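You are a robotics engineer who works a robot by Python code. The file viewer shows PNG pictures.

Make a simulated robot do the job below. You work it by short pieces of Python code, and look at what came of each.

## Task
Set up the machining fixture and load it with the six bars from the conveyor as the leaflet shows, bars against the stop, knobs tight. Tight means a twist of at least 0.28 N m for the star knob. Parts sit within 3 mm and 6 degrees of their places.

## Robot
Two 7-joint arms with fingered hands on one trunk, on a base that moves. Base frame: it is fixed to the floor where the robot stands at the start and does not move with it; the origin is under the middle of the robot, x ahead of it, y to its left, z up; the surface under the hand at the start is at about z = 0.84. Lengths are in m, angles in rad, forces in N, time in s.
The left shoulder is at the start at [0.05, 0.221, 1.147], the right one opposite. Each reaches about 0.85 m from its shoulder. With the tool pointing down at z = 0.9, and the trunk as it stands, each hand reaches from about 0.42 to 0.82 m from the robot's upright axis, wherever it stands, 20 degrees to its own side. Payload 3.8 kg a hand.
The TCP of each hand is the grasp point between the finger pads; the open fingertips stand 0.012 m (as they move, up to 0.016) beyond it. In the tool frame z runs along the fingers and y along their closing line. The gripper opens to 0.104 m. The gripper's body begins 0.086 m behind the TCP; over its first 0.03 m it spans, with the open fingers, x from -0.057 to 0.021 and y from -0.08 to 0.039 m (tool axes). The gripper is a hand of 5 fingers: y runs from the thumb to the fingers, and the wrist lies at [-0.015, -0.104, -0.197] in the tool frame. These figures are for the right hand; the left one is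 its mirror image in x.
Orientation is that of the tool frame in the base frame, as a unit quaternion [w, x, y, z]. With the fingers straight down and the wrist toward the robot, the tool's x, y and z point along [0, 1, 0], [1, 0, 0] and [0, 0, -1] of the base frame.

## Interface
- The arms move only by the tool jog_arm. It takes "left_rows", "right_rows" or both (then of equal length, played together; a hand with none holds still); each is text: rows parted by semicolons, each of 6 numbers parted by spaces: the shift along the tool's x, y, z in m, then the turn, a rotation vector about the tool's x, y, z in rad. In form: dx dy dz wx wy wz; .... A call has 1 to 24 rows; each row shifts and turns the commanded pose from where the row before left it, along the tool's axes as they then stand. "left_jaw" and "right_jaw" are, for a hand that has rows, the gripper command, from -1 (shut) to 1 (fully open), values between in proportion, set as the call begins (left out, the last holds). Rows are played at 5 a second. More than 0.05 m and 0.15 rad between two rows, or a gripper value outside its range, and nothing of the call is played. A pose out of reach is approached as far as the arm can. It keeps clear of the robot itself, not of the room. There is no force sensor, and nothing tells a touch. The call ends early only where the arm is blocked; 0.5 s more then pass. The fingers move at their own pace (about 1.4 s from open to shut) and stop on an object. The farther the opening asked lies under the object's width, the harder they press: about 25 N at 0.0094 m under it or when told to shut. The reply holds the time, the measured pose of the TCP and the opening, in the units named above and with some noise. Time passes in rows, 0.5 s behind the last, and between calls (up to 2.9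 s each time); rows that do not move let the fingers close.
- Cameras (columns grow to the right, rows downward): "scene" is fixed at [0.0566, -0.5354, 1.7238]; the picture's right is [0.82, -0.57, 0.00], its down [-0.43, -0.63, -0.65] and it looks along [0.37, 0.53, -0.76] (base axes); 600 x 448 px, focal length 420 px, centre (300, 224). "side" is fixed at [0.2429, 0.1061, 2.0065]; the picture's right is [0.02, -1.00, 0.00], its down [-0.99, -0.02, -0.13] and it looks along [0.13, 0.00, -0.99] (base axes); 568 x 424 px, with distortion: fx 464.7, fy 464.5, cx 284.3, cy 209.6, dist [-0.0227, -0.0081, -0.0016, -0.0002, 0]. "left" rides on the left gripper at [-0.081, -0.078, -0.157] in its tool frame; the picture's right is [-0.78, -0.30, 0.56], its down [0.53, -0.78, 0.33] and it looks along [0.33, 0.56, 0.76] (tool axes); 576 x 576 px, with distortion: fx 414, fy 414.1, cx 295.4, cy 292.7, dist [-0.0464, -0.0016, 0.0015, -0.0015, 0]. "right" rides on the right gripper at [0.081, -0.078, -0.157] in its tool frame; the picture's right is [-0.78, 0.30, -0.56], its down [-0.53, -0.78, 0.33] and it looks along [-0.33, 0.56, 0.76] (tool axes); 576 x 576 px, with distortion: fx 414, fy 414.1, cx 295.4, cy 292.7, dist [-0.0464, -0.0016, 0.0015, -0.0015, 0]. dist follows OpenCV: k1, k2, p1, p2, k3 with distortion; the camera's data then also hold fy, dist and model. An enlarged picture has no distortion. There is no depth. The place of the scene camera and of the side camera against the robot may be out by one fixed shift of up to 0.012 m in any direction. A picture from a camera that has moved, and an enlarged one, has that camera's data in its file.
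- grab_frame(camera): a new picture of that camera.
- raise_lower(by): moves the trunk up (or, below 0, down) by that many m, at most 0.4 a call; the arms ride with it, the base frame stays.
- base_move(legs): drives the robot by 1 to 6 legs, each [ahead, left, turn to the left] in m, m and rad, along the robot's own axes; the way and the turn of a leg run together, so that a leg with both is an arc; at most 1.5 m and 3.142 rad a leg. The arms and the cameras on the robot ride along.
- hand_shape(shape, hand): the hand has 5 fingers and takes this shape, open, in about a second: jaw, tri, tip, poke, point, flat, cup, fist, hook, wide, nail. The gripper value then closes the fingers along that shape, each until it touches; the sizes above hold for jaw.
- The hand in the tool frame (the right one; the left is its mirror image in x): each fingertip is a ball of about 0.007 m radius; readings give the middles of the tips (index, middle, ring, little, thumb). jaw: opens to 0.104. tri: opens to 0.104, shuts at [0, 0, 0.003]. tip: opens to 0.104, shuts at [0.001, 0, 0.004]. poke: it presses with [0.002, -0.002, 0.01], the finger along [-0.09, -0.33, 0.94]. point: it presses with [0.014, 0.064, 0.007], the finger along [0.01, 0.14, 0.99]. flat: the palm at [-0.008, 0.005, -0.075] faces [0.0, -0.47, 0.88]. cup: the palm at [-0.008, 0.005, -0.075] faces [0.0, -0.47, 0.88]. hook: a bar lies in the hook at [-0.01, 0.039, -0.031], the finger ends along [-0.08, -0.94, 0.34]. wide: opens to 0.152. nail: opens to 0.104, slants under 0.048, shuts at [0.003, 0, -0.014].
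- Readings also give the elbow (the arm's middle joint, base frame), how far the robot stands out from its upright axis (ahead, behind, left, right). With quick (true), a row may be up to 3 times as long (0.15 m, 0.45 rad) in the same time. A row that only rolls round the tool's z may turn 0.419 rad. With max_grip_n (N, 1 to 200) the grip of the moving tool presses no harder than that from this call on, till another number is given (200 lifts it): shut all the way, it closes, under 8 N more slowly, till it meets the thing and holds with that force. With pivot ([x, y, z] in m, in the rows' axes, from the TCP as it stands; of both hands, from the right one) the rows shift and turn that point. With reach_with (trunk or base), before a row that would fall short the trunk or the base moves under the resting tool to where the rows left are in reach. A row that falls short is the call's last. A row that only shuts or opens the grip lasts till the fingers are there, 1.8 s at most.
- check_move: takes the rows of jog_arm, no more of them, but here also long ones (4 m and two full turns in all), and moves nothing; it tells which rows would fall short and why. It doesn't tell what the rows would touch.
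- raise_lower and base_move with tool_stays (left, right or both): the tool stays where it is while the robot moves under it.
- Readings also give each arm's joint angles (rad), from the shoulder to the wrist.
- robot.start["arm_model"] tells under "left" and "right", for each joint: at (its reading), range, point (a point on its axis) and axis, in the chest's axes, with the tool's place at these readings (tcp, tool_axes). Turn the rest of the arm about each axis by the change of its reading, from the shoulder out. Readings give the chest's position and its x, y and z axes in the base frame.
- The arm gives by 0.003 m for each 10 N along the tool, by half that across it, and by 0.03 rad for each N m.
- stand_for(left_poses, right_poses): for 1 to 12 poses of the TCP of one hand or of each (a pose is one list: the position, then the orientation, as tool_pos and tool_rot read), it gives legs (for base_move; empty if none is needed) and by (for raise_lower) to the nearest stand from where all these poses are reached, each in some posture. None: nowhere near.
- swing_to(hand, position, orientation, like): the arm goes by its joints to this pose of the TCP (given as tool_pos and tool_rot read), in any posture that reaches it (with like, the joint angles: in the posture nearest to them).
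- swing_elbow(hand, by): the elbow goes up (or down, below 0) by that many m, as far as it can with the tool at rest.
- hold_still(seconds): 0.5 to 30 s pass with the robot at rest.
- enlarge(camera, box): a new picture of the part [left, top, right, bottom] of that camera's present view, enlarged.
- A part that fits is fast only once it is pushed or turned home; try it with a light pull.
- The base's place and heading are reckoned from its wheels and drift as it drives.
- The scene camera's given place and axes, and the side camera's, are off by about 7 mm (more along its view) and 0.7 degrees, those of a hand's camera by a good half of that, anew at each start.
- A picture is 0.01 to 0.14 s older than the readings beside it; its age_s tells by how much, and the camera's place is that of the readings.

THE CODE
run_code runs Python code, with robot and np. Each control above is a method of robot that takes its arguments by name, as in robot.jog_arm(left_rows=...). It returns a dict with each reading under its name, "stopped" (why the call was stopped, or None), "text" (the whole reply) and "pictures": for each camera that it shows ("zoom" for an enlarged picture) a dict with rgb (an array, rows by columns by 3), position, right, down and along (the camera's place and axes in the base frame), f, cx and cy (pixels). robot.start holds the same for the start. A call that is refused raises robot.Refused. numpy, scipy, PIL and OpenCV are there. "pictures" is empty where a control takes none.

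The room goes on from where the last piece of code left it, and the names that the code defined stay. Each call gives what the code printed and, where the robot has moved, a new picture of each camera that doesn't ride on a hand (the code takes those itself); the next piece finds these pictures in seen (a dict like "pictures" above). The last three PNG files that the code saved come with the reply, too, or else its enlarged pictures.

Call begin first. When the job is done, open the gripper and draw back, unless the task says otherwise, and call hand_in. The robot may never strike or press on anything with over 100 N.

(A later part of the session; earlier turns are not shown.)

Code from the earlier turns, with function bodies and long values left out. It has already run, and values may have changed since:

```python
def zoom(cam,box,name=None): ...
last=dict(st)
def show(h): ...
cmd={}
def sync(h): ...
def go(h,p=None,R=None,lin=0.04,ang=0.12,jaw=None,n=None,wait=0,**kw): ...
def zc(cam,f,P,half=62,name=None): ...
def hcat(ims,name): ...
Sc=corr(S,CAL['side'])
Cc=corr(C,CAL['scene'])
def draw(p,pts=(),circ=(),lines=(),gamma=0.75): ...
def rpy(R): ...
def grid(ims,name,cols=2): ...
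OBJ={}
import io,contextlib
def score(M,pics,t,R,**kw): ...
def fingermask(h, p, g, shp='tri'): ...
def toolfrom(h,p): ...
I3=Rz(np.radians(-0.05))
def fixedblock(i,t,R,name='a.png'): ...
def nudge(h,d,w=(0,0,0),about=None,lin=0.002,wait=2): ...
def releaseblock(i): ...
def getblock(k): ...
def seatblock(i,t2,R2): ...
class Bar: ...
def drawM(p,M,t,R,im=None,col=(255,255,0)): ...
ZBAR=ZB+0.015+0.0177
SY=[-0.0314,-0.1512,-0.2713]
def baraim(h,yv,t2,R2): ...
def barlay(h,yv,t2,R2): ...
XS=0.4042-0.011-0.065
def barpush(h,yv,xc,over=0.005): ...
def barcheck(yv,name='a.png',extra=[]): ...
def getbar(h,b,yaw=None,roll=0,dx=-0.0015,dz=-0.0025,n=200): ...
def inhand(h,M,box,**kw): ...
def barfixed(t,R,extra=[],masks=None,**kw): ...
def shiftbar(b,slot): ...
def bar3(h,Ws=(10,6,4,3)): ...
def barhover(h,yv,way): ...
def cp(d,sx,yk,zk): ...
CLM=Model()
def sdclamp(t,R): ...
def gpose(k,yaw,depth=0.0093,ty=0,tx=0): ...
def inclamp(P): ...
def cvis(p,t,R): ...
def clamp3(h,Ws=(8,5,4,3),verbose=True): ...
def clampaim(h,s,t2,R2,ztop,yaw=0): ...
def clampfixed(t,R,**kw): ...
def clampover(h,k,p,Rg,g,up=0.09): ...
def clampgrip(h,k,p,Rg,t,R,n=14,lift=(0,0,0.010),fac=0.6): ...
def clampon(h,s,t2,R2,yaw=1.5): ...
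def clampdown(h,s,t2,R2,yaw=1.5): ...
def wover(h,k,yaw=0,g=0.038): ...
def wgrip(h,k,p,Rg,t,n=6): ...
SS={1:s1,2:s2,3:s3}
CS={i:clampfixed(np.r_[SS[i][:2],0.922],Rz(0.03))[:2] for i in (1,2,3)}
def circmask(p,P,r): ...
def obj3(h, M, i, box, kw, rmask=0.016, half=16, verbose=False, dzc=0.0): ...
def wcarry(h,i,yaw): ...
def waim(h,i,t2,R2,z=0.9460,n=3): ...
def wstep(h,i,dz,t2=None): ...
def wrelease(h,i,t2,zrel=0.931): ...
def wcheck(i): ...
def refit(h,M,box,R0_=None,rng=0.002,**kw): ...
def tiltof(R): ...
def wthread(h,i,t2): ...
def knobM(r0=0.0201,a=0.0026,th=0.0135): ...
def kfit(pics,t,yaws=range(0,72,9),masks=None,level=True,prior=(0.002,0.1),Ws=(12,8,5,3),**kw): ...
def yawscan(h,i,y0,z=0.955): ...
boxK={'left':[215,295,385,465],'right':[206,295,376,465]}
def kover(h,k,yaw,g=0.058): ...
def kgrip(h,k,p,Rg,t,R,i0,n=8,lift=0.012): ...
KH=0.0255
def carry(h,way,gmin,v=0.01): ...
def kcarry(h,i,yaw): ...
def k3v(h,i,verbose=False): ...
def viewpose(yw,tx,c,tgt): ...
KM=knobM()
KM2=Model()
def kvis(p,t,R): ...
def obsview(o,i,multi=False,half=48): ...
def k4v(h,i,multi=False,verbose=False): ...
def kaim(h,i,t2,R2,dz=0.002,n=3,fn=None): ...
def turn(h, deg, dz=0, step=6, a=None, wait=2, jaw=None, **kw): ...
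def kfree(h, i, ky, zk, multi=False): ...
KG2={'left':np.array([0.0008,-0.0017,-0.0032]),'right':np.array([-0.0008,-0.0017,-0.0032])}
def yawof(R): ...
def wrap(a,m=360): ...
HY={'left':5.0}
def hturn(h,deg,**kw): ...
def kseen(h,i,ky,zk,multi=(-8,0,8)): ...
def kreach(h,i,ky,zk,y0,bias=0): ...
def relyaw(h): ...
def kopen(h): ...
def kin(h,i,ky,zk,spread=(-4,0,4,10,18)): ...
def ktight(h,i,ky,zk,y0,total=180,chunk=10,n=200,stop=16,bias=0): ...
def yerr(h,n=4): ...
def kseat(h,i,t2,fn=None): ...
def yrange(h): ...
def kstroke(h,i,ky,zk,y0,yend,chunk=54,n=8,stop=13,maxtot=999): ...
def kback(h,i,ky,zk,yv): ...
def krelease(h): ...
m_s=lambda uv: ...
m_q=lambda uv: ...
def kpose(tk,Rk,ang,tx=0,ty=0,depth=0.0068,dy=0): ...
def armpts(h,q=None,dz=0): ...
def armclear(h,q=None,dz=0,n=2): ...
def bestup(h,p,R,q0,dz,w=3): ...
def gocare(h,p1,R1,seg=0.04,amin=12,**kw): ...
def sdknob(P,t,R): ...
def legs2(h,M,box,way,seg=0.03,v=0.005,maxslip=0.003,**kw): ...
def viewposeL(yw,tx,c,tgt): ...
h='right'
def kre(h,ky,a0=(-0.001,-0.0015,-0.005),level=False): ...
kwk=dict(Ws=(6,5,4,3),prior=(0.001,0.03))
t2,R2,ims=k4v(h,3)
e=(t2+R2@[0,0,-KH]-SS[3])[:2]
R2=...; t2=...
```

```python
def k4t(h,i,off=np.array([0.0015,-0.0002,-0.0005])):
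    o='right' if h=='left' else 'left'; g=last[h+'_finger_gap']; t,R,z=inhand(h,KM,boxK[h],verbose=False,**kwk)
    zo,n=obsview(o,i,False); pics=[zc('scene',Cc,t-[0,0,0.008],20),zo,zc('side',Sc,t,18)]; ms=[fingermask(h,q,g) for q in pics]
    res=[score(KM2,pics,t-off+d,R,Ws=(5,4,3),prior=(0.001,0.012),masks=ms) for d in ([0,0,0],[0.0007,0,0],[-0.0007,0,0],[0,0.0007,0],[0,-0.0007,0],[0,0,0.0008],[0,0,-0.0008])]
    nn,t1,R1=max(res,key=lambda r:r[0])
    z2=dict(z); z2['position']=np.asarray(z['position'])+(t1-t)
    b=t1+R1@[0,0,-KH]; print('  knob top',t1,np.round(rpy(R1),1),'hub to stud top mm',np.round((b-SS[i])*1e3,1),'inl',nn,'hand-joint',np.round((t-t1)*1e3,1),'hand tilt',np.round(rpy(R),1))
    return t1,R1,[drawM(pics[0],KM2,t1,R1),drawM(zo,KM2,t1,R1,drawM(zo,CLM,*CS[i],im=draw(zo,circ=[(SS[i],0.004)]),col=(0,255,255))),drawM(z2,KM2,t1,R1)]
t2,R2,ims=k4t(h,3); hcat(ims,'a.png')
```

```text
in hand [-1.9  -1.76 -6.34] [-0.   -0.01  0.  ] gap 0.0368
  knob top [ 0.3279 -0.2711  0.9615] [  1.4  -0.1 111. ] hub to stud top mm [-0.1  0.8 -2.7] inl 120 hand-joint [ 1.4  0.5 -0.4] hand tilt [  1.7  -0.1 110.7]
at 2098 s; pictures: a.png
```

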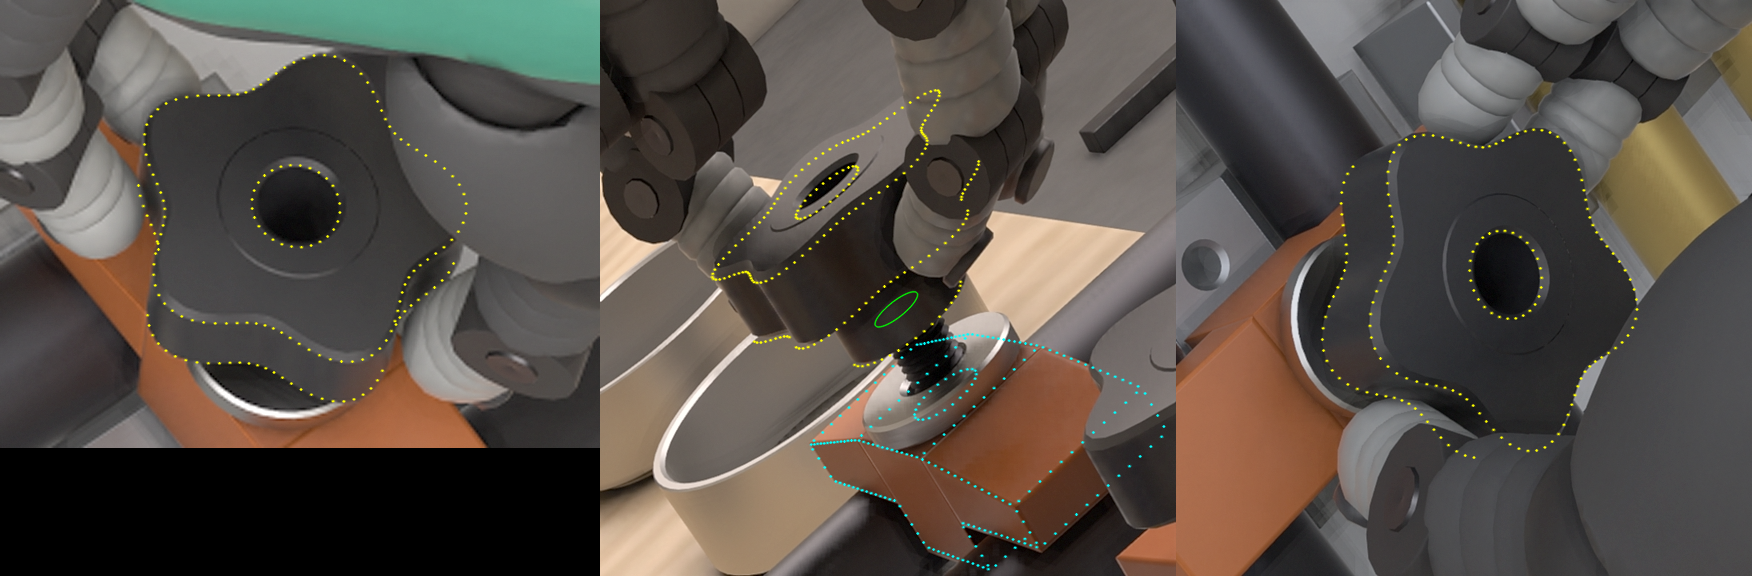

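```python
t2,R2=kseat(h,3,t2,fn=k4t); show(h); print(cmd[h][0])
```

```text
in hand [-1.91 -1.74 -6.21] [-0.04  0.69  0.35] gap 0.0368
  knob top [ 0.3283 -0.2714  0.9606] [  1.    1.1 110.8] hub to stud top mm [-0.2  0.3 -3.6] inl 122 hand-joint [ 2.4 -0.4 -1. ] hand tilt [  1.5   0.6 110.4]
   cmd down 2.0 lag 1.2
   in hand [-1.92 -1.47 -6.08] [ 0.93 -0.81  0.22] gap 0.0349
  knob top [ 0.328  -0.2711  0.9576] [  0.7  -0.4 110.5] hub to stud top mm [ 0.2  0.4 -6.6] inl 112 hand-joint [ 1.6 -0.5 -0.8] hand tilt [  1.   -0.5 110.2]
   cmd down 4.0 lag 0.1
   in hand [-2.35 -1.01 -5.53] [-0.81  0.36 -0.55] gap 0.0349
  knob top [ 0.328  -0.2711  0.9575] [  0.8  -0.3 110.7] hub to stud top mm [ 0.2  0.5 -6.7] inl 106 hand-joint [ 2.   0.5 -0.2] hand tilt [  1.6   0.1 110.8]
   cmd down 6.0 lag 2.1
right [ 0.3266 -0.2708  0.9515] yaw 114.02 tilt 0.95 -0.62 gap 0.0349 q [ 0.86  1.26 -1.3   1.76  1.98 -1.21 -1.73] t 2101.6
[ 0.3273 -0.2697  0.9505]
at 2102 s; pictures: scene, side, a.png
```

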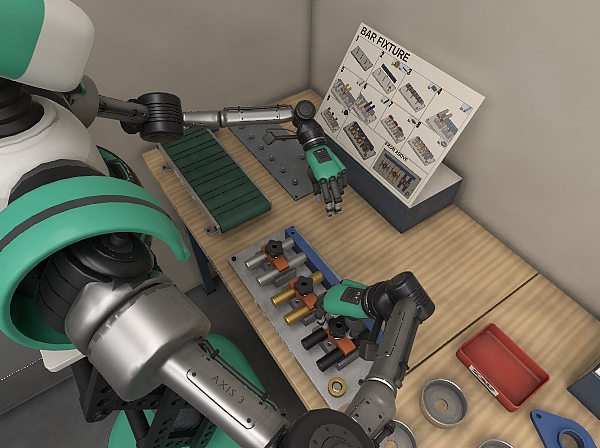

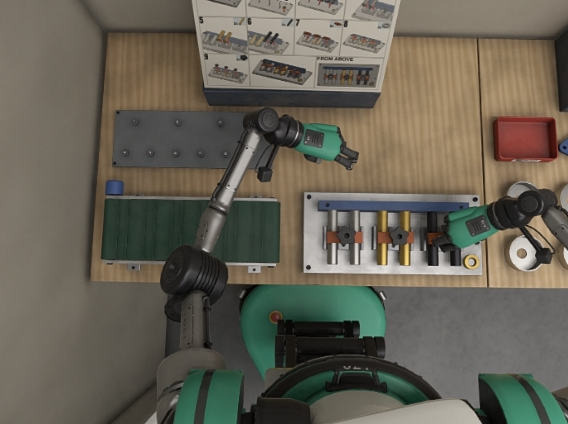

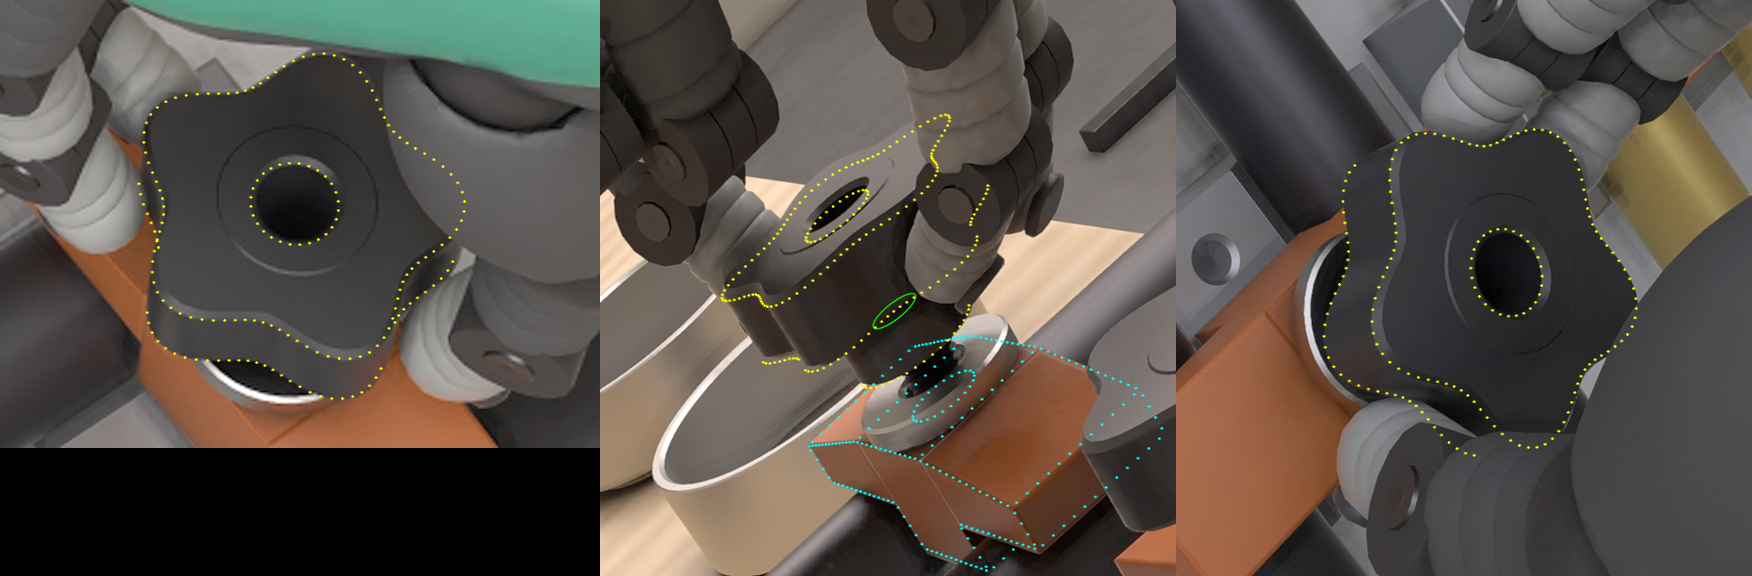

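```python
ky=rpy(R2)[2]; zk=t2[2]; CUM=0; I=[]
for k in range(2):
    hturn(h,-72,dz=-0.0003); t,R,z,nn,r=kin(h,3,ky-72,zk); dk=wrap(rpy(R)[2]-(ky-72),72); ky=rpy(R)[2]; CUM+=72-dk
    print('ky',ky,'slip',dk,'nn',nn,'in hand',np.round(OBJ[h][0]*1e3,1)); show(h); I.append(drawM(z,KM,t,R))
    if abs(dk)>10: break
t2,R2,ims=k4t(h,3); hcat(I[-1:]+ims[:2],'a.png')
```

```text
ky 42.1170394199967 slip 3.4481977360947695 nn 55 in hand [-2.8 -1.7 -7. ]
right [ 0.3288 -0.2667  0.9525] yaw 42.21 tilt -0.51 -1.15 gap 0.035 q [ 0.68  1.57 -1.35  2.19  1.1  -0.38  0.02] t 2104.9
ky -31.92069191936876 slip -2.0377313393654646 nn 44 in hand [-3.3 -1.1 -6.9]
right [ 0.3318 -0.2682  0.9509] yaw -29.89 tilt -1.12 -0.12 gap 0.035 q [ 0.67  1.3  -1.38  2.34  0.24 -1.39  1.81] t 2108.0
   in hand [-3.26 -1.08 -7.01] [ 0.78 -0.37  0.47] gap 0.035
  knob top [ 0.3271 -0.2713  0.9582] [  0.5  -0.1 -32.7] hub to stud top mm [-0.8  0.2 -6. ] inl 118 hand-joint [ 0.9 -0.1  0.1] hand tilt [  0.1   0.9 -32.4]
at 2108 s; pictures: scene, side, a.png
```

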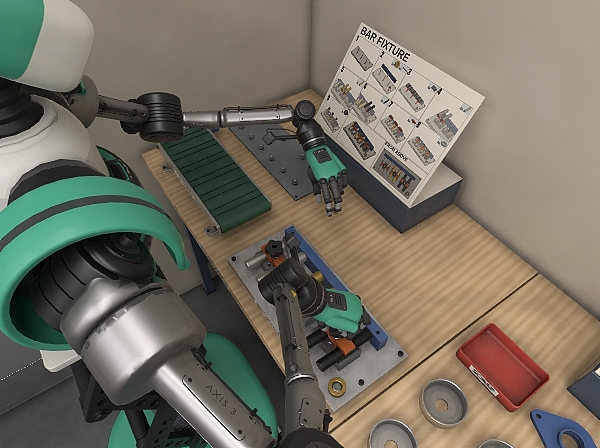

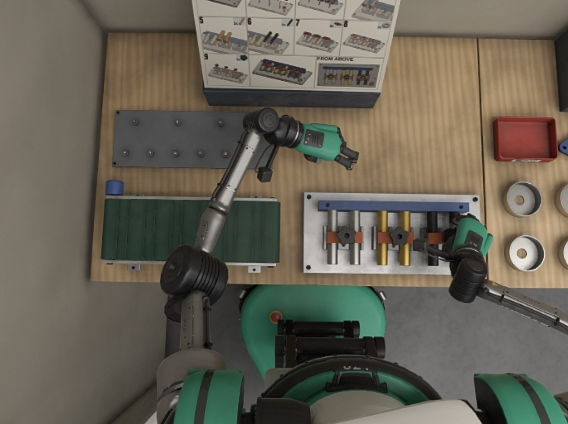

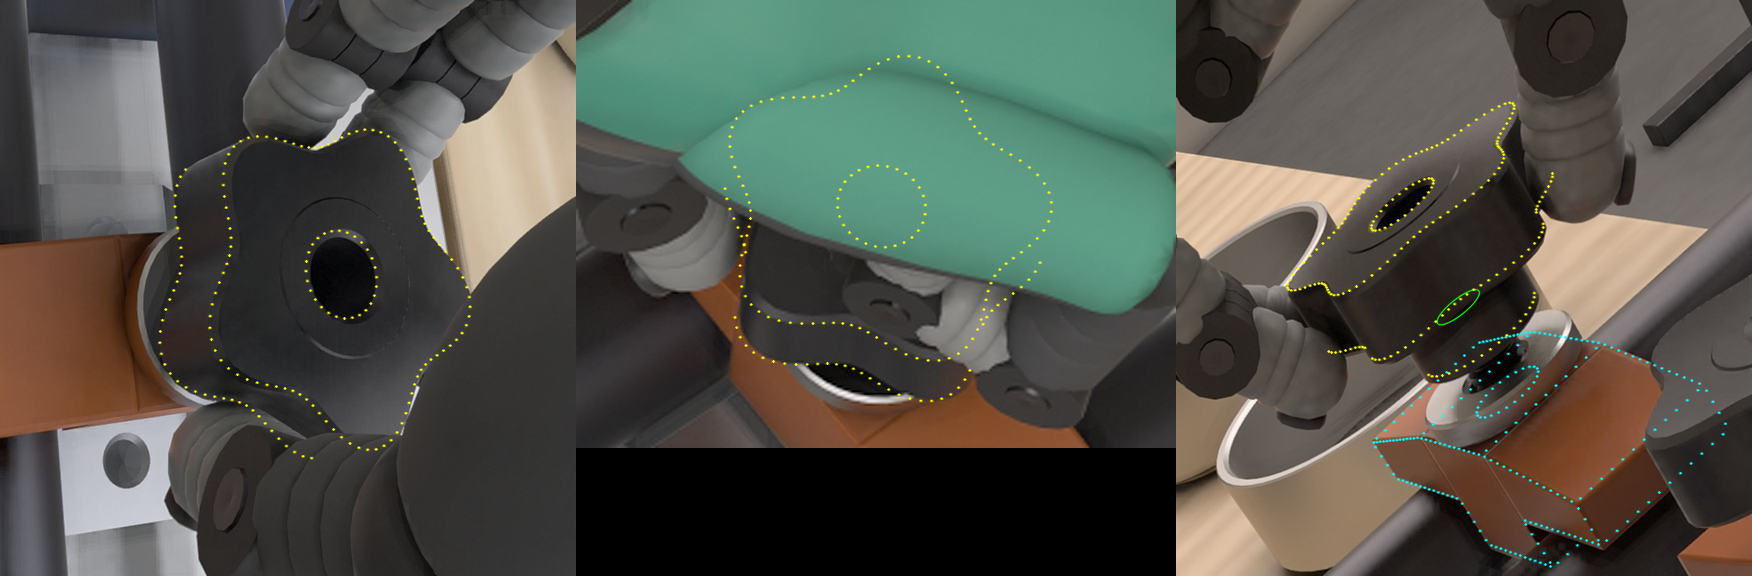

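```python
print(KG2, CUM)
zk=0.9577
go(h,cmd[h][0]+[0,0,0.001],wait=2)
with contextlib.redirect_stdout(io.StringIO()): kopen(h)
show(h)
t2,R2,ims=kfree(h,3,ky,zk); hcat(ims+[zoom(h,boxK[h])['rgb']] if False else ims,'a.png')
print(np.round(np.array(last[h+'_fingertips'])*1e3,1))
```

```text
{'left': array([ 0.0008, -0.0017, -0.0032]), 'right': array([-0.0008, -0.0017, -0.0032])} 142.5895336032707
right [ 0.3341 -0.2695  0.9503] yaw -30.15 tilt -1.12 -0.12 gap 0.0609 q [ 0.67  1.29 -1.38  2.34  0.24 -1.39  1.82] t 2111.5
  free knob [ 0.3278 -0.2708  0.9574] [ -0.9  -0.7 -32.3] hub over washer mm 5.1 inl 177 obs 79
[[  9.3  38.7   4.7]
 [ -9.8  38.    4. ]
 [-25.   -6.9 -56.1]
 [-37.5  -7.8 -61.9]
 [ -0.2 -39.6   3.3]]
at 2112 s; pictures: scene, side, a.png
```

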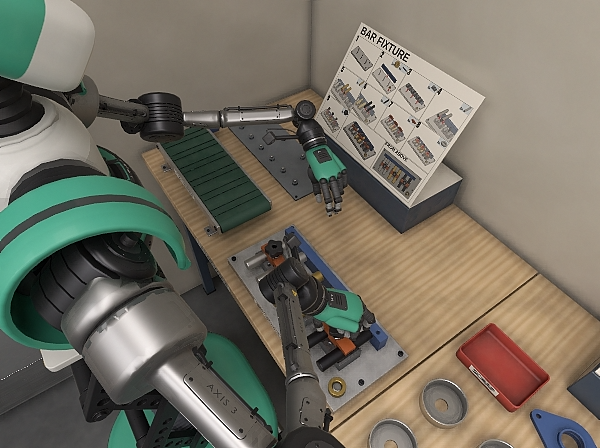

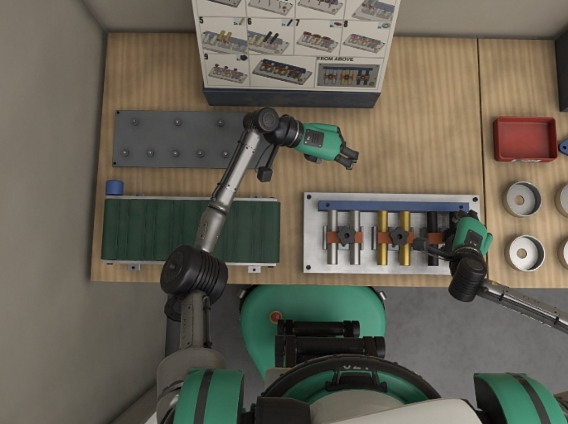

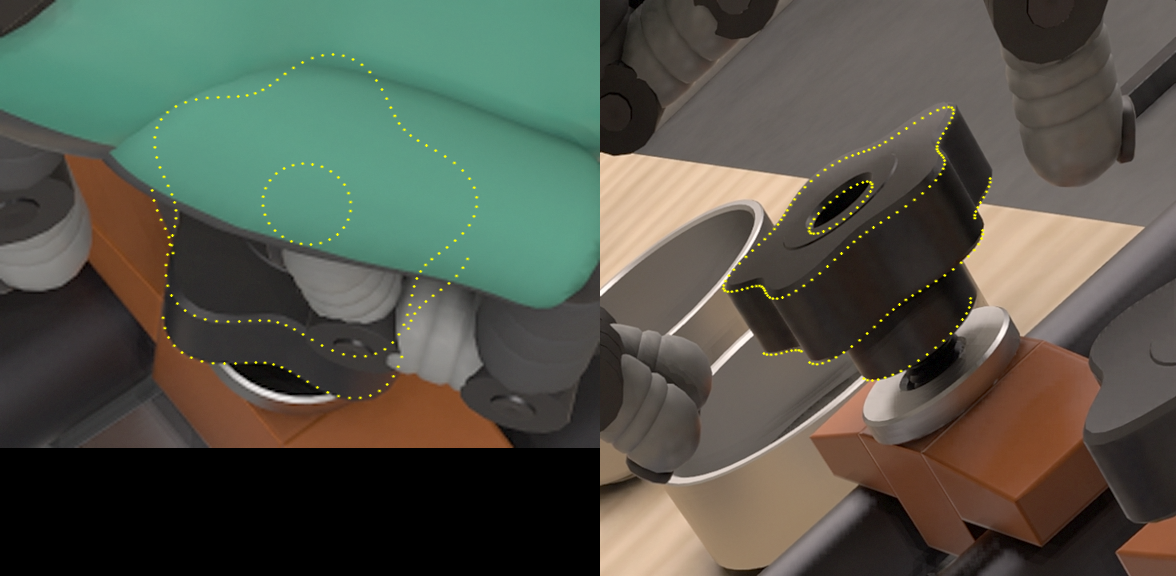

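```python
ky=rpy(R2)[2]; zk=t2[2]
sync(h); HY[h]+=wrap(yawof(cmd[h][1])-HY[h])
t,R=kreach(h,3,ky,zk,HY[h]); print(np.round(OBJ[h][0]*1e3,1)); show(h)
hturn(h,112-HY[h],step=10,a=KG2[h]); t2,R2,ims=kfree(h,3,ky,zk); ky=rpy(R2)[2]; zk=t2[2]; show(h)
tt,RR,z,n=kseen(h,3,ky,zk); p,Rh=toolfrom(h,z); print('knob in tool',np.round(Rh.T@(tt-p)*1e3,1),n)
hcat(ims+[drawM(z,KM,tt,RR)],'a.png')
```

```text
[-0.3 -3.3 -5. ]
right [ 0.3313 -0.2714  0.9542] yaw -32.51 tilt -0.26 -0.01 gap 0.0609 q [ 0.67  1.3  -1.37  2.35  0.26 -1.41  1.84] t 2113.3
  free knob [ 0.3278 -0.2712  0.9573] [ -1.   -0.7 -32.9] hub over washer mm 5.0 inl 147 obs 85
right [ 0.3253 -0.2697  0.9557] yaw 112.48 tilt 0.20 0.16 gap 0.061 q [ 0.81  1.26 -1.24  1.77  1.95 -1.21 -1.68] t 2117.0
knob in tool [-1.4 -3.6 -4.2] 110
at 2117 s; pictures: scene, side, a.png
```

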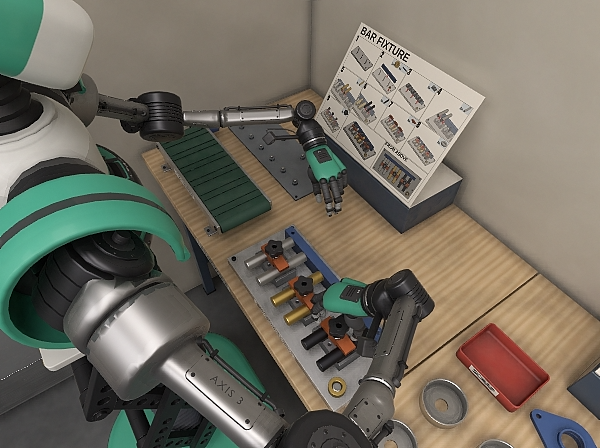

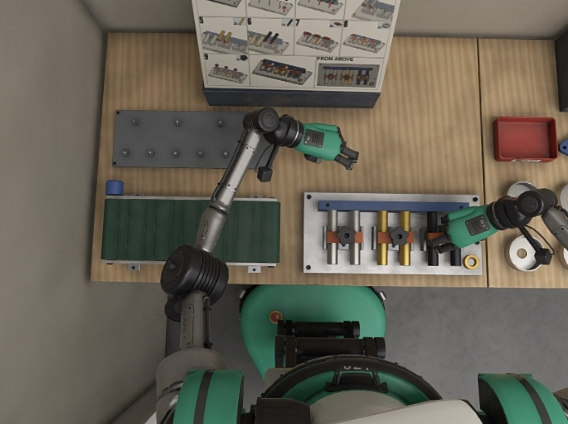

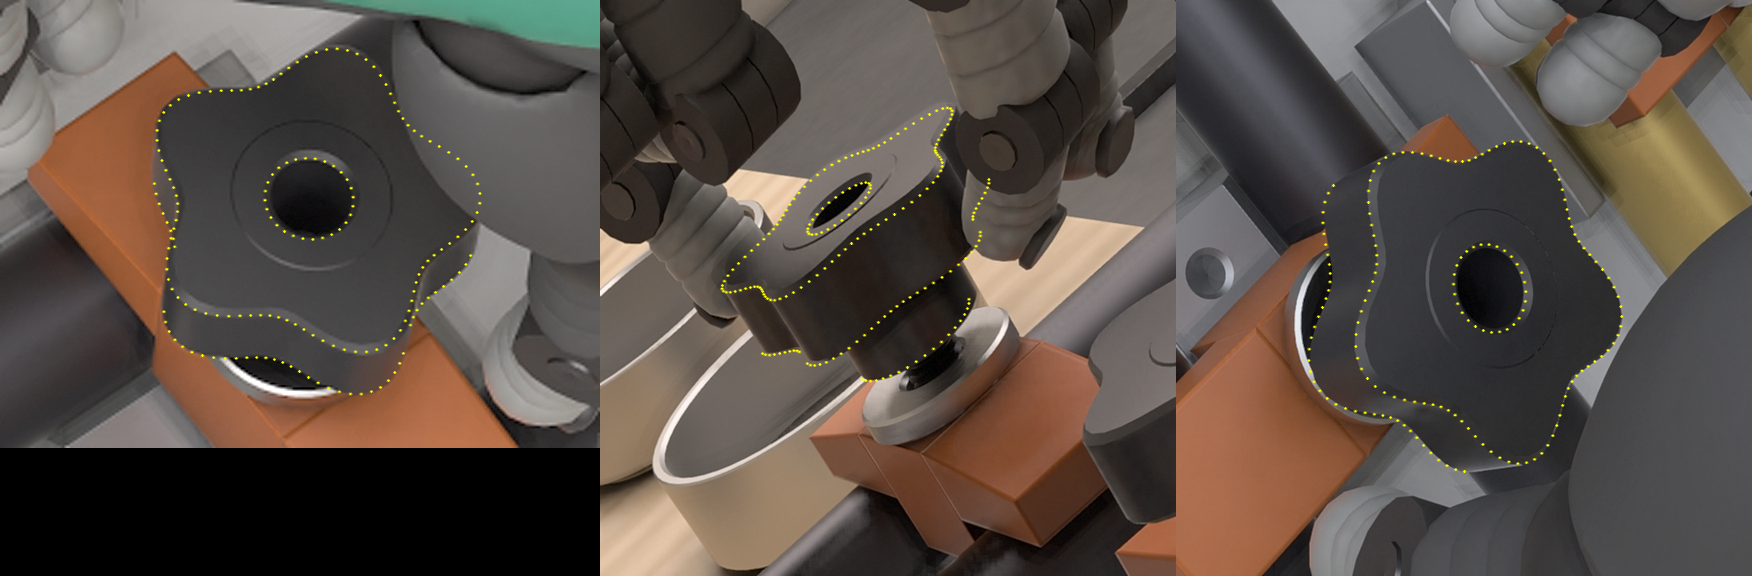

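```python
for k in range(3):
    ky,zk,tight,im,d=kstroke(h,3,ky,zk,112,-32,chunk=48); CUM+=d
    ky,zk,ims=kback(h,3,ky,zk,112); print('CUM',round(CUM),'tight',tight,'z',round(zk,4),'exp',round(0.9581-0.0015*CUM/360,4))
    if tight: break
hcat([im]+ims,'a.png')
```

```text
right tri gap 0.0369 [[0.0084, 0.0239, 0.0034], [-0.0078, 0.0249, 0.0034], [-0.0248, -0.0057, -0.0644], [-0.0355, -0.0078, -0.0686], [-0.0011, -0.0283, 0.0026]]
   turned:lag ['48:0.0', '96:0.5', '143:0.4'] in hand [-1.  -2.5 -2.5] q 
  free knob [ 0.3277 -0.2716  0.9575] [   0.6    0.1 -175.3] hub over washer mm 5.2 inl 166 obs 81
CUM 286 tight False z 0.9575 exp 0.9569
right tri gap 0.0378 [[0.0085, 0.0242, 0.0038], [-0.0086, 0.0258, 0.0029], [-0.0248, -0.0062, -0.0639], [-0.0363, -0.006, -0.0702], [-0.0001, -0.0268, 0.0025]]
   turned:lag ['48:1.1', '96:-0.8', '144:-0.2', '144:-0.3'] in hand [-1.1 -2.1 -1.8] q 
  free knob [ 0.3277 -0.2717  0.9569] [ 0.6  0.1 40.2] hub over washer mm 4.6 inl 177 obs 79
CUM 430 tight False z 0.9569 exp 0.9563
right tri gap 0.0361 [[0.009, 0.0241, 0.0045], [-0.0077, 0.0252, 0.0043], [-0.025, -0.0047, -0.0637], [-0.0379, -0.0065, -0.0699], [-0.0001, -0.0283, 0.0022]]
   turned:lag ['48:0.3', '96:-0.3', '143:-0.7'] in hand [-1.1 -2.2 -1.9] q 
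  free knob [ 0.3277 -0.2717  0.9563] [   0.6    0.2 -103.8] hub over washer mm 4.0 inl 184 obs 78
CUM 575 tight False z 0.9563 exp 0.9557
at 2170 s; pictures: scene, side, a.png
```

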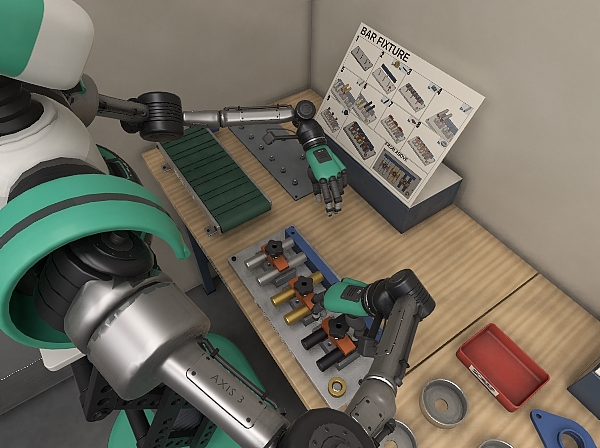

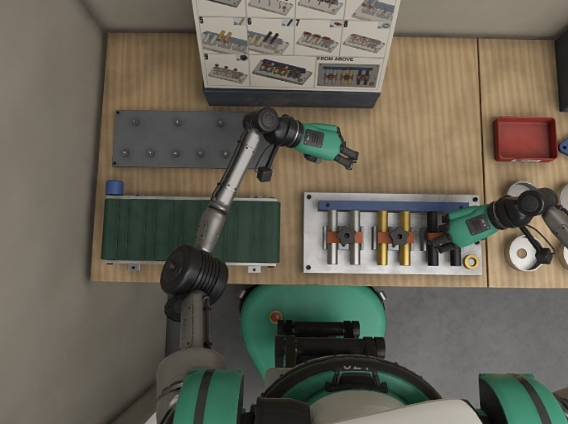

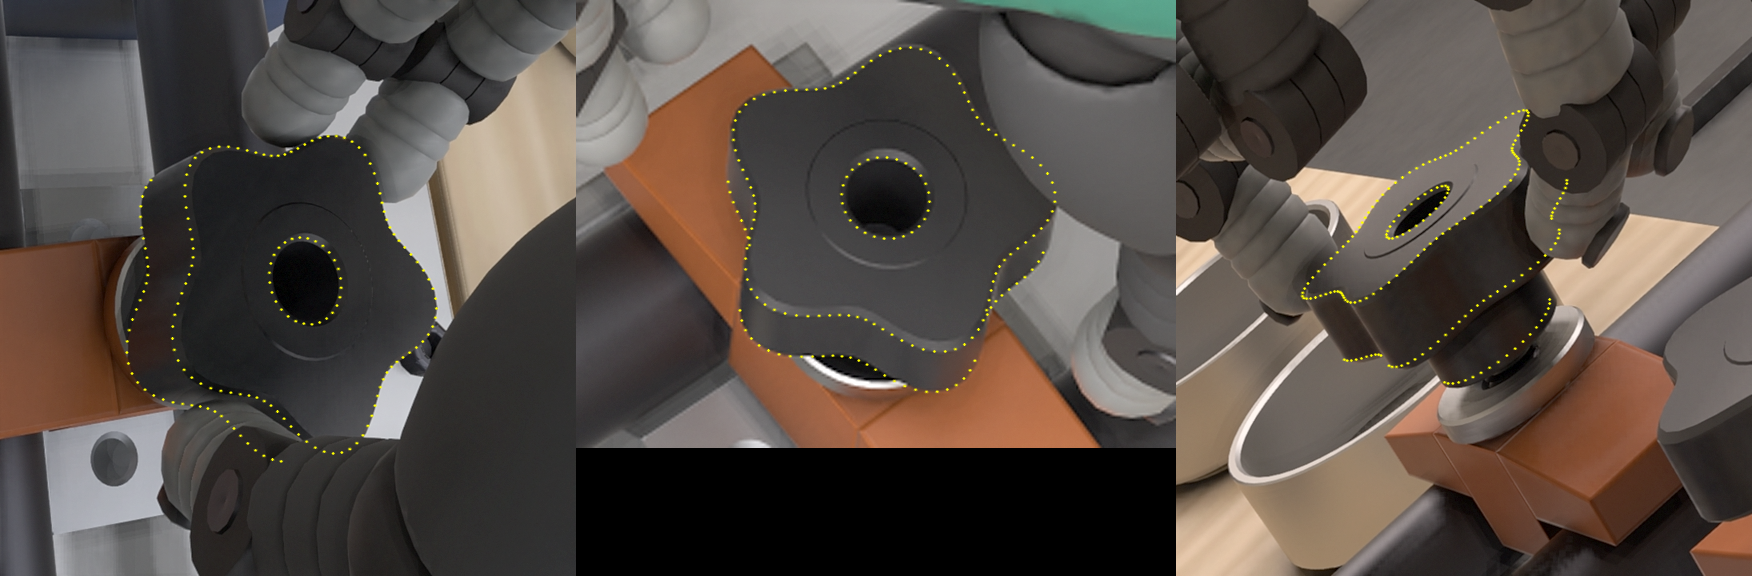

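```python
for k in range(5):
    ky,zk,tight,im,d=kstroke(h,3,ky,zk,112,-32,chunk=48); CUM+=d
    ky,zk,ims=kback(h,3,ky,zk,112); print('CUM',round(CUM),'tight',tight,'z',round(zk,4),'exp',round(0.9581-0.0015*CUM/360,4))
    if tight: break
hcat([im]+ims,'a.png')
```

```text
right tri gap 0.0362 [[0.0087, 0.0242, 0.0039], [-0.0089, 0.0254, 0.004], [-0.0244, -0.0055, -0.0648], [-0.0371, -0.0056, -0.0701], [-0.0006, -0.0272, 0.0029]]
   turned:lag ['48:1.5', '96:1.1', '144:2.3', '144:2.4'] in hand [-1.7 -2.3 -2.2] q 
  free knob [ 0.3277 -0.2717  0.9557] [  0.6   0.1 113.8] hub over washer mm 3.4 inl 173 obs 83
CUM 717 tight False z 0.9557 exp 0.9551
right tri gap 0.0363 [[0.0077, 0.0242, 0.0039], [-0.0094, 0.0243, 0.0044], [-0.0245, -0.0066, -0.064], [-0.0359, -0.0059, -0.0686], [0.0003, -0.0281, 0.0028]]
   turned:lag ['48:1.9', '96:1.6', '144:1.4', '146:1.7'] in hand [-0.2 -2.2 -1.9] q 
  free knob [ 0.3277 -0.2717  0.9551] [  0.6   0.2 -30.8] hub over washer mm 2.8 inl 177 obs 77
CUM 861 tight False z 0.9551 exp 0.9545
right tri gap 0.0371 [[0.0096, 0.0243, 0.0032], [-0.0084, 0.0246, 0.0038], [-0.0247, -0.0068, -0.0632], [-0.0364, -0.0073, -0.0687], [-0.0003, -0.0281, 0.0024]]
   turned:lag ['48:0.5', '96:-1.3', '144:-0.1', '145:0.1'] in hand [-0.9 -2.6 -2.4] q 
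  free knob [ 0.3277 -0.2717  0.9545] [   0.6    0.1 -176.3] hub over washer mm 2.2 inl 173 obs 77
CUM 1007 tight False z 0.9545 exp 0.9539
right tri gap 0.0339 [[0.0092, 0.023, 0.0041], [-0.0095, 0.0233, 0.0041], [-0.0245, -0.0065, -0.064], [-0.0356, -0.0073, -0.0698], [0.0005, -0.0279, 0.003]]
   turned:lag ['48:1.0', '96:-0.5', '144:-0.2', '144:0.0'] in hand [-1.  -2.6 -1.9] q 
  free knob [ 0.3277 -0.2717  0.9539] [ 0.6  0.2 40. ] hub over washer mm 1.6 inl 186 obs 76
CUM 1151 tight False z 0.9539 exp 0.9533
right tri gap 0.0353 [[0.0087, 0.0229, 0.004], [-0.0093, 0.0241, 0.0043], [-0.0251, -0.0063, -0.0646], [-0.0364, -0.007, -0.0695], [0.0007, -0.028, 0.0025]]
   turned:lag ['48:1.5', '96:0.3', '144:0.1', '144:-0.1'] in hand [-1.  -2.3 -3.7] q 
  free knob [ 0.3277 -0.2717  0.9533] [   0.6    0.2 -103.8] hub over washer mm 1.0 inl 183 obs 79
CUM 1295 tight False z 0.9533 exp 0.9527
at 2263 s; pictures: scene, side, a.png
```

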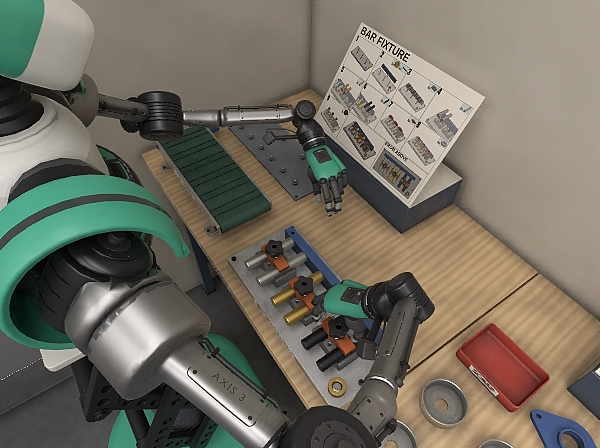

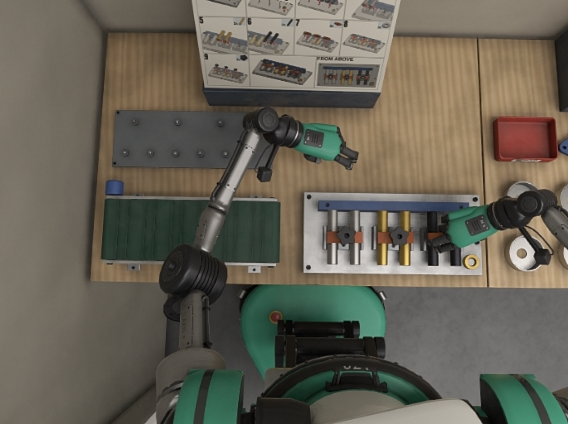

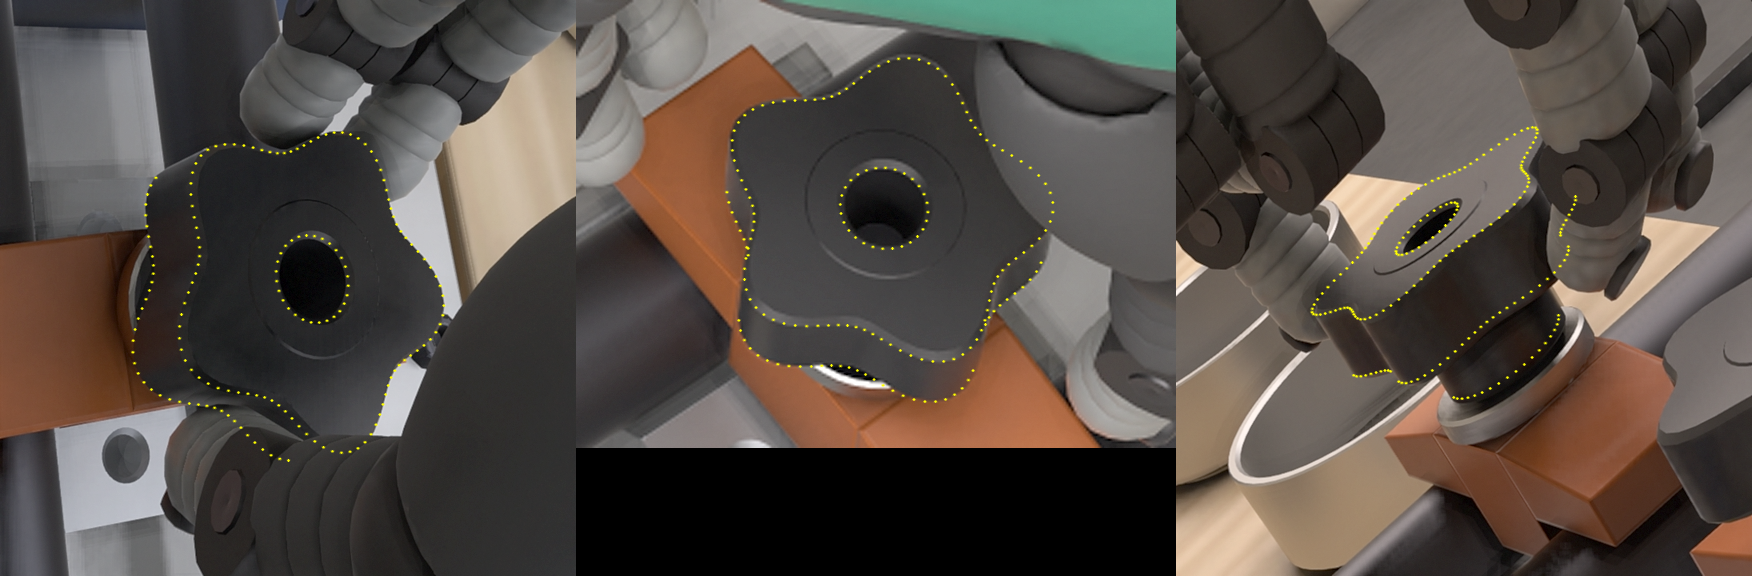

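```python
I=[]
for dy in (0.027,-0.027):
    tb,Rb,ims=barfixed(np.array([XS,SY[2]+dy,ZBAR]),I3,level=True); print(tb,np.round(rpy(Rb),1)); I+=ims
tc,Rc,ims=clampfixed(*CS[3]); print(tc,np.round(rpy(Rc),1)); I+=ims
grid(I,'a.png')
```

```text
track [ 0.3286 -0.2444  0.8953] rot deg [ 0.   0.  -0.3]  inl ['132/166', '81/166']
[ 0.3286 -0.2444  0.8953] [ 0.   0.  -0.3]
track [ 0.3286 -0.2982  0.8953] rot deg [-0.   -0.   -0.09]  inl ['78/166', '98/166']
[ 0.3286 -0.2982  0.8953] [-0.  -0.  -0.1]
track [ 0.3285 -0.2712  0.9216] rot deg [0.68 0.67 1.95]  inl ['44/230', '136/224']
[ 0.3285 -0.2712  0.9216] [0.7 0.7 2. ]
at 2263 s; pictures: a.png
```

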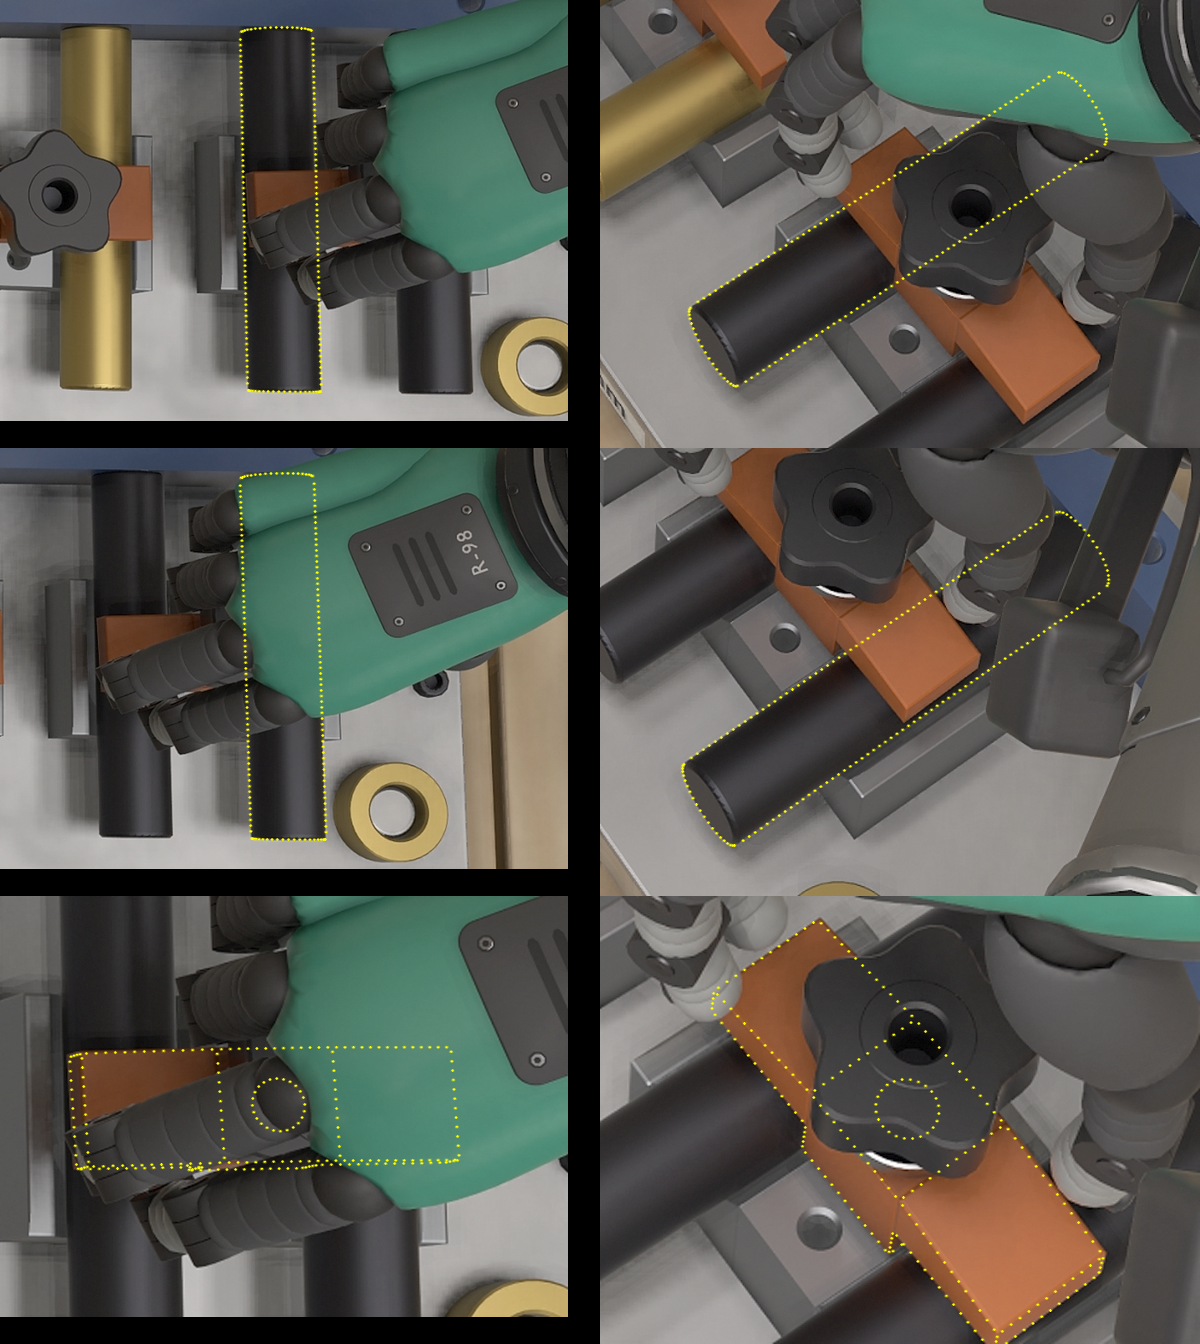

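```python
for k in range(4):
    ky,zk,tight,im,d=kstroke(h,3,ky,zk,112,-32,chunk=20,stop=9); CUM+=d
    ky,zk,ims=kback(h,3,ky,zk,112); print('CUM',round(CUM),'tight',tight,'z',round(zk,4))
    if tight or CUM>1560: break
hcat([im]+ims,'a.png')
```

```text
right tri gap 0.0361 [[0.0088, 0.0227, 0.0036], [-0.0086, 0.0242, 0.0052], [-0.0241, -0.0059, -0.064], [-0.0357, -0.0073, -0.0699], [0.0003, -0.0286, 0.0031]]
   turned:lag ['20:-0.3', '40:-0.8', '60:-0.6', '80:-0.1', '100:-0.2', '120:-0.7', '140:-0.0', '144:0.4'] in hand [-1.1 -2.8 -3.2] q 
  free knob [ 0.3277 -0.2717  0.9528] [  0.6   0.1 111.5] hub over washer mm 0.5 inl 186 obs 72
CUM 1440 tight False z 0.9528
right tri gap 0.0358 [[0.009, 0.0244, 0.004], [-0.0082, 0.0248, 0.005], [-0.0245, -0.0064, -0.0651], [-0.0368, -0.0062, -0.0701], [0.0006, -0.0278, 0.0033]]
   turned:lag ['20:2.2', '40:6.0', '60:13.7'] in hand [-0.2 -1.3 -2.3] q 
  free knob [ 0.3276 -0.2716  0.9527] [ 0.5 -0.5 66.5] hub over washer mm 0.4 inl 175 obs 77
CUM 1486 tight True z 0.9527
at 2301 s; pictures: scene, side, a.png
```

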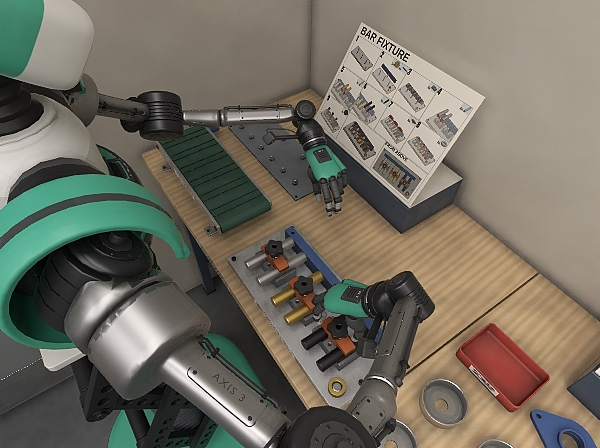

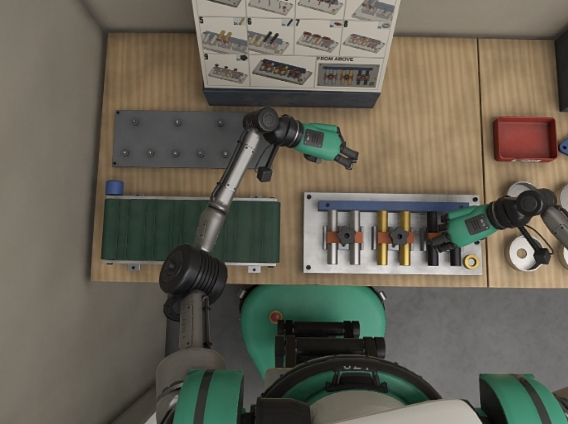

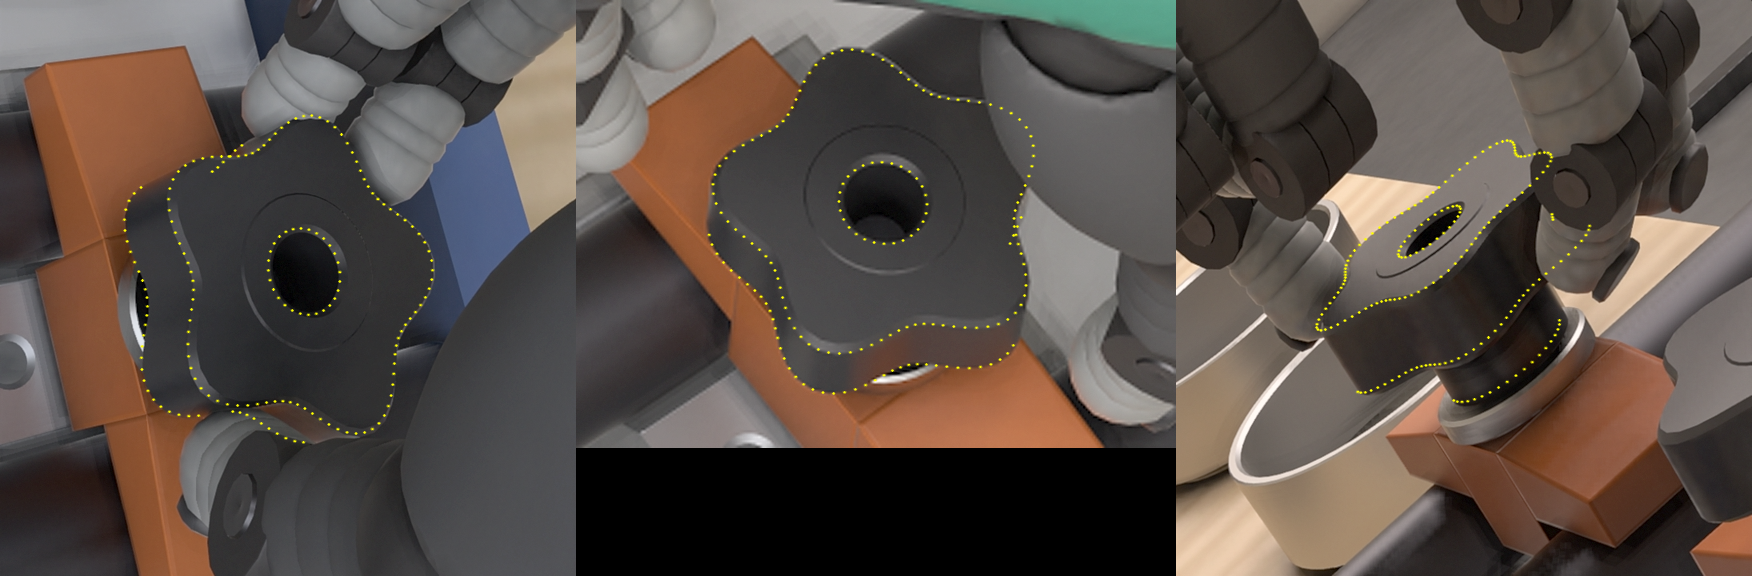

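```python
sync(h); HY[h]+=wrap(yawof(cmd[h][1])-HY[h])
ky,I,log=ktight(h,3,ky,zk,130,total=110)
hcat(I,'a.png'); show(h)
```

```text
right tri gap 0.0328 [[0.0091, 0.0231, 0.0038], [-0.0106, 0.0252, 0.004], [-0.0246, -0.0059, -0.065], [-0.0371, -0.0055, -0.0703], [0.0002, -0.0266, 0.003]]
   gripped: knob moved -0.2 rel 0.1
   hand 10 knob 4.7 (step 4.5) lag 5.0 yaw err 0.69 in hand [-1.5 -1.1 -3.1] gap 0.0303 fit 58 [ 10.4  22.8  -8.   23.7  -1.9 -25.6]
   hand 20 knob 16.4 (step 11.7) lag 3.2 yaw err 0.64 in hand [-1.  -1.  -3.4] gap 0.0316 fit 62 [  9.3  23.5  -8.   23.7  -1.1 -25.9]
   hand 30 knob 26.3 (step 9.9) lag 3.2 yaw err 0.91 in hand [-0.7 -1.1 -3.2] gap 0.0316 fit 56 [  9.3  23.5  -8.   23.7   0.1 -26. ]
   hand 40 knob 34.0 (step 7.7) lag 5.5 yaw err 0.98 in hand [-1.1 -0.5 -2.3] gap 0.0315 fit 62 [  9.3  23.5  -8.   23.7  -0.5 -25.9]
   hand 50 knob 42.2 (step 8.2) lag 7.2 yaw err 0.78 in hand [-0.9 -0.5 -2.1] gap 0.0312 fit 66 [  9.3  23.5  -6.8  24.   -0.5 -25.9]
   hand 60 knob 51.8 (step 9.6) lag 7.4 yaw err 1.13 in hand [-0.3 -0.8 -2.6] gap 0.0313 fit 63 [  9.3  23.5  -6.8  24.    0.4 -26.6]
   hand 70 knob 62.2 (step 10.4) lag 7.0 yaw err 1.28 in hand [ 0.1 -0.7 -2.4] gap 0.0312 fit 62 [  9.3  23.5  -7.7  24.2   1.  -25.4]
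   hand 80 knob 70.9 (step 8.7) lag 8.4 yaw err 1.05 in hand [ 0.1 -0.7 -2.3] gap 0.0312 fit 61 [  9.9  23.1  -7.7  24.2  -0.2 -25.5]
   hand 90 knob 77.2 (step 6.4) lag 11.6 yaw err 1.55 in hand [-0.3 -0.6 -2.3] gap 0.0308 fit 64 [  9.9  23.1  -7.7  24.2  -1.4 -26.4]
   hand 100 knob 85.5 (step 8.3) lag 13.6 yaw err 1.22 in hand [-0.5 -0.3 -2.2] gap 0.0308 fit 61 [  9.9  23.1  -9.8  22.5  -2.1 -26. ]
   hand 110 knob 87.0 (step 1.4) lag 21.7 yaw err 1.64 in hand [-0.2 -0.8 -3.6] gap 0.0307 fit 57 [ 10.   23.   -8.6  24.3  -5.3 -26. ]
right [ 0.3298 -0.2711  0.9497] yaw 29.49 tilt 0.31 0.08 gap 0.0307 q [ 0.7   1.58 -1.4   2.24  0.7  -0.44  0.59] t 2323.1
at 2323 s; pictures: scene, side, a.png
```

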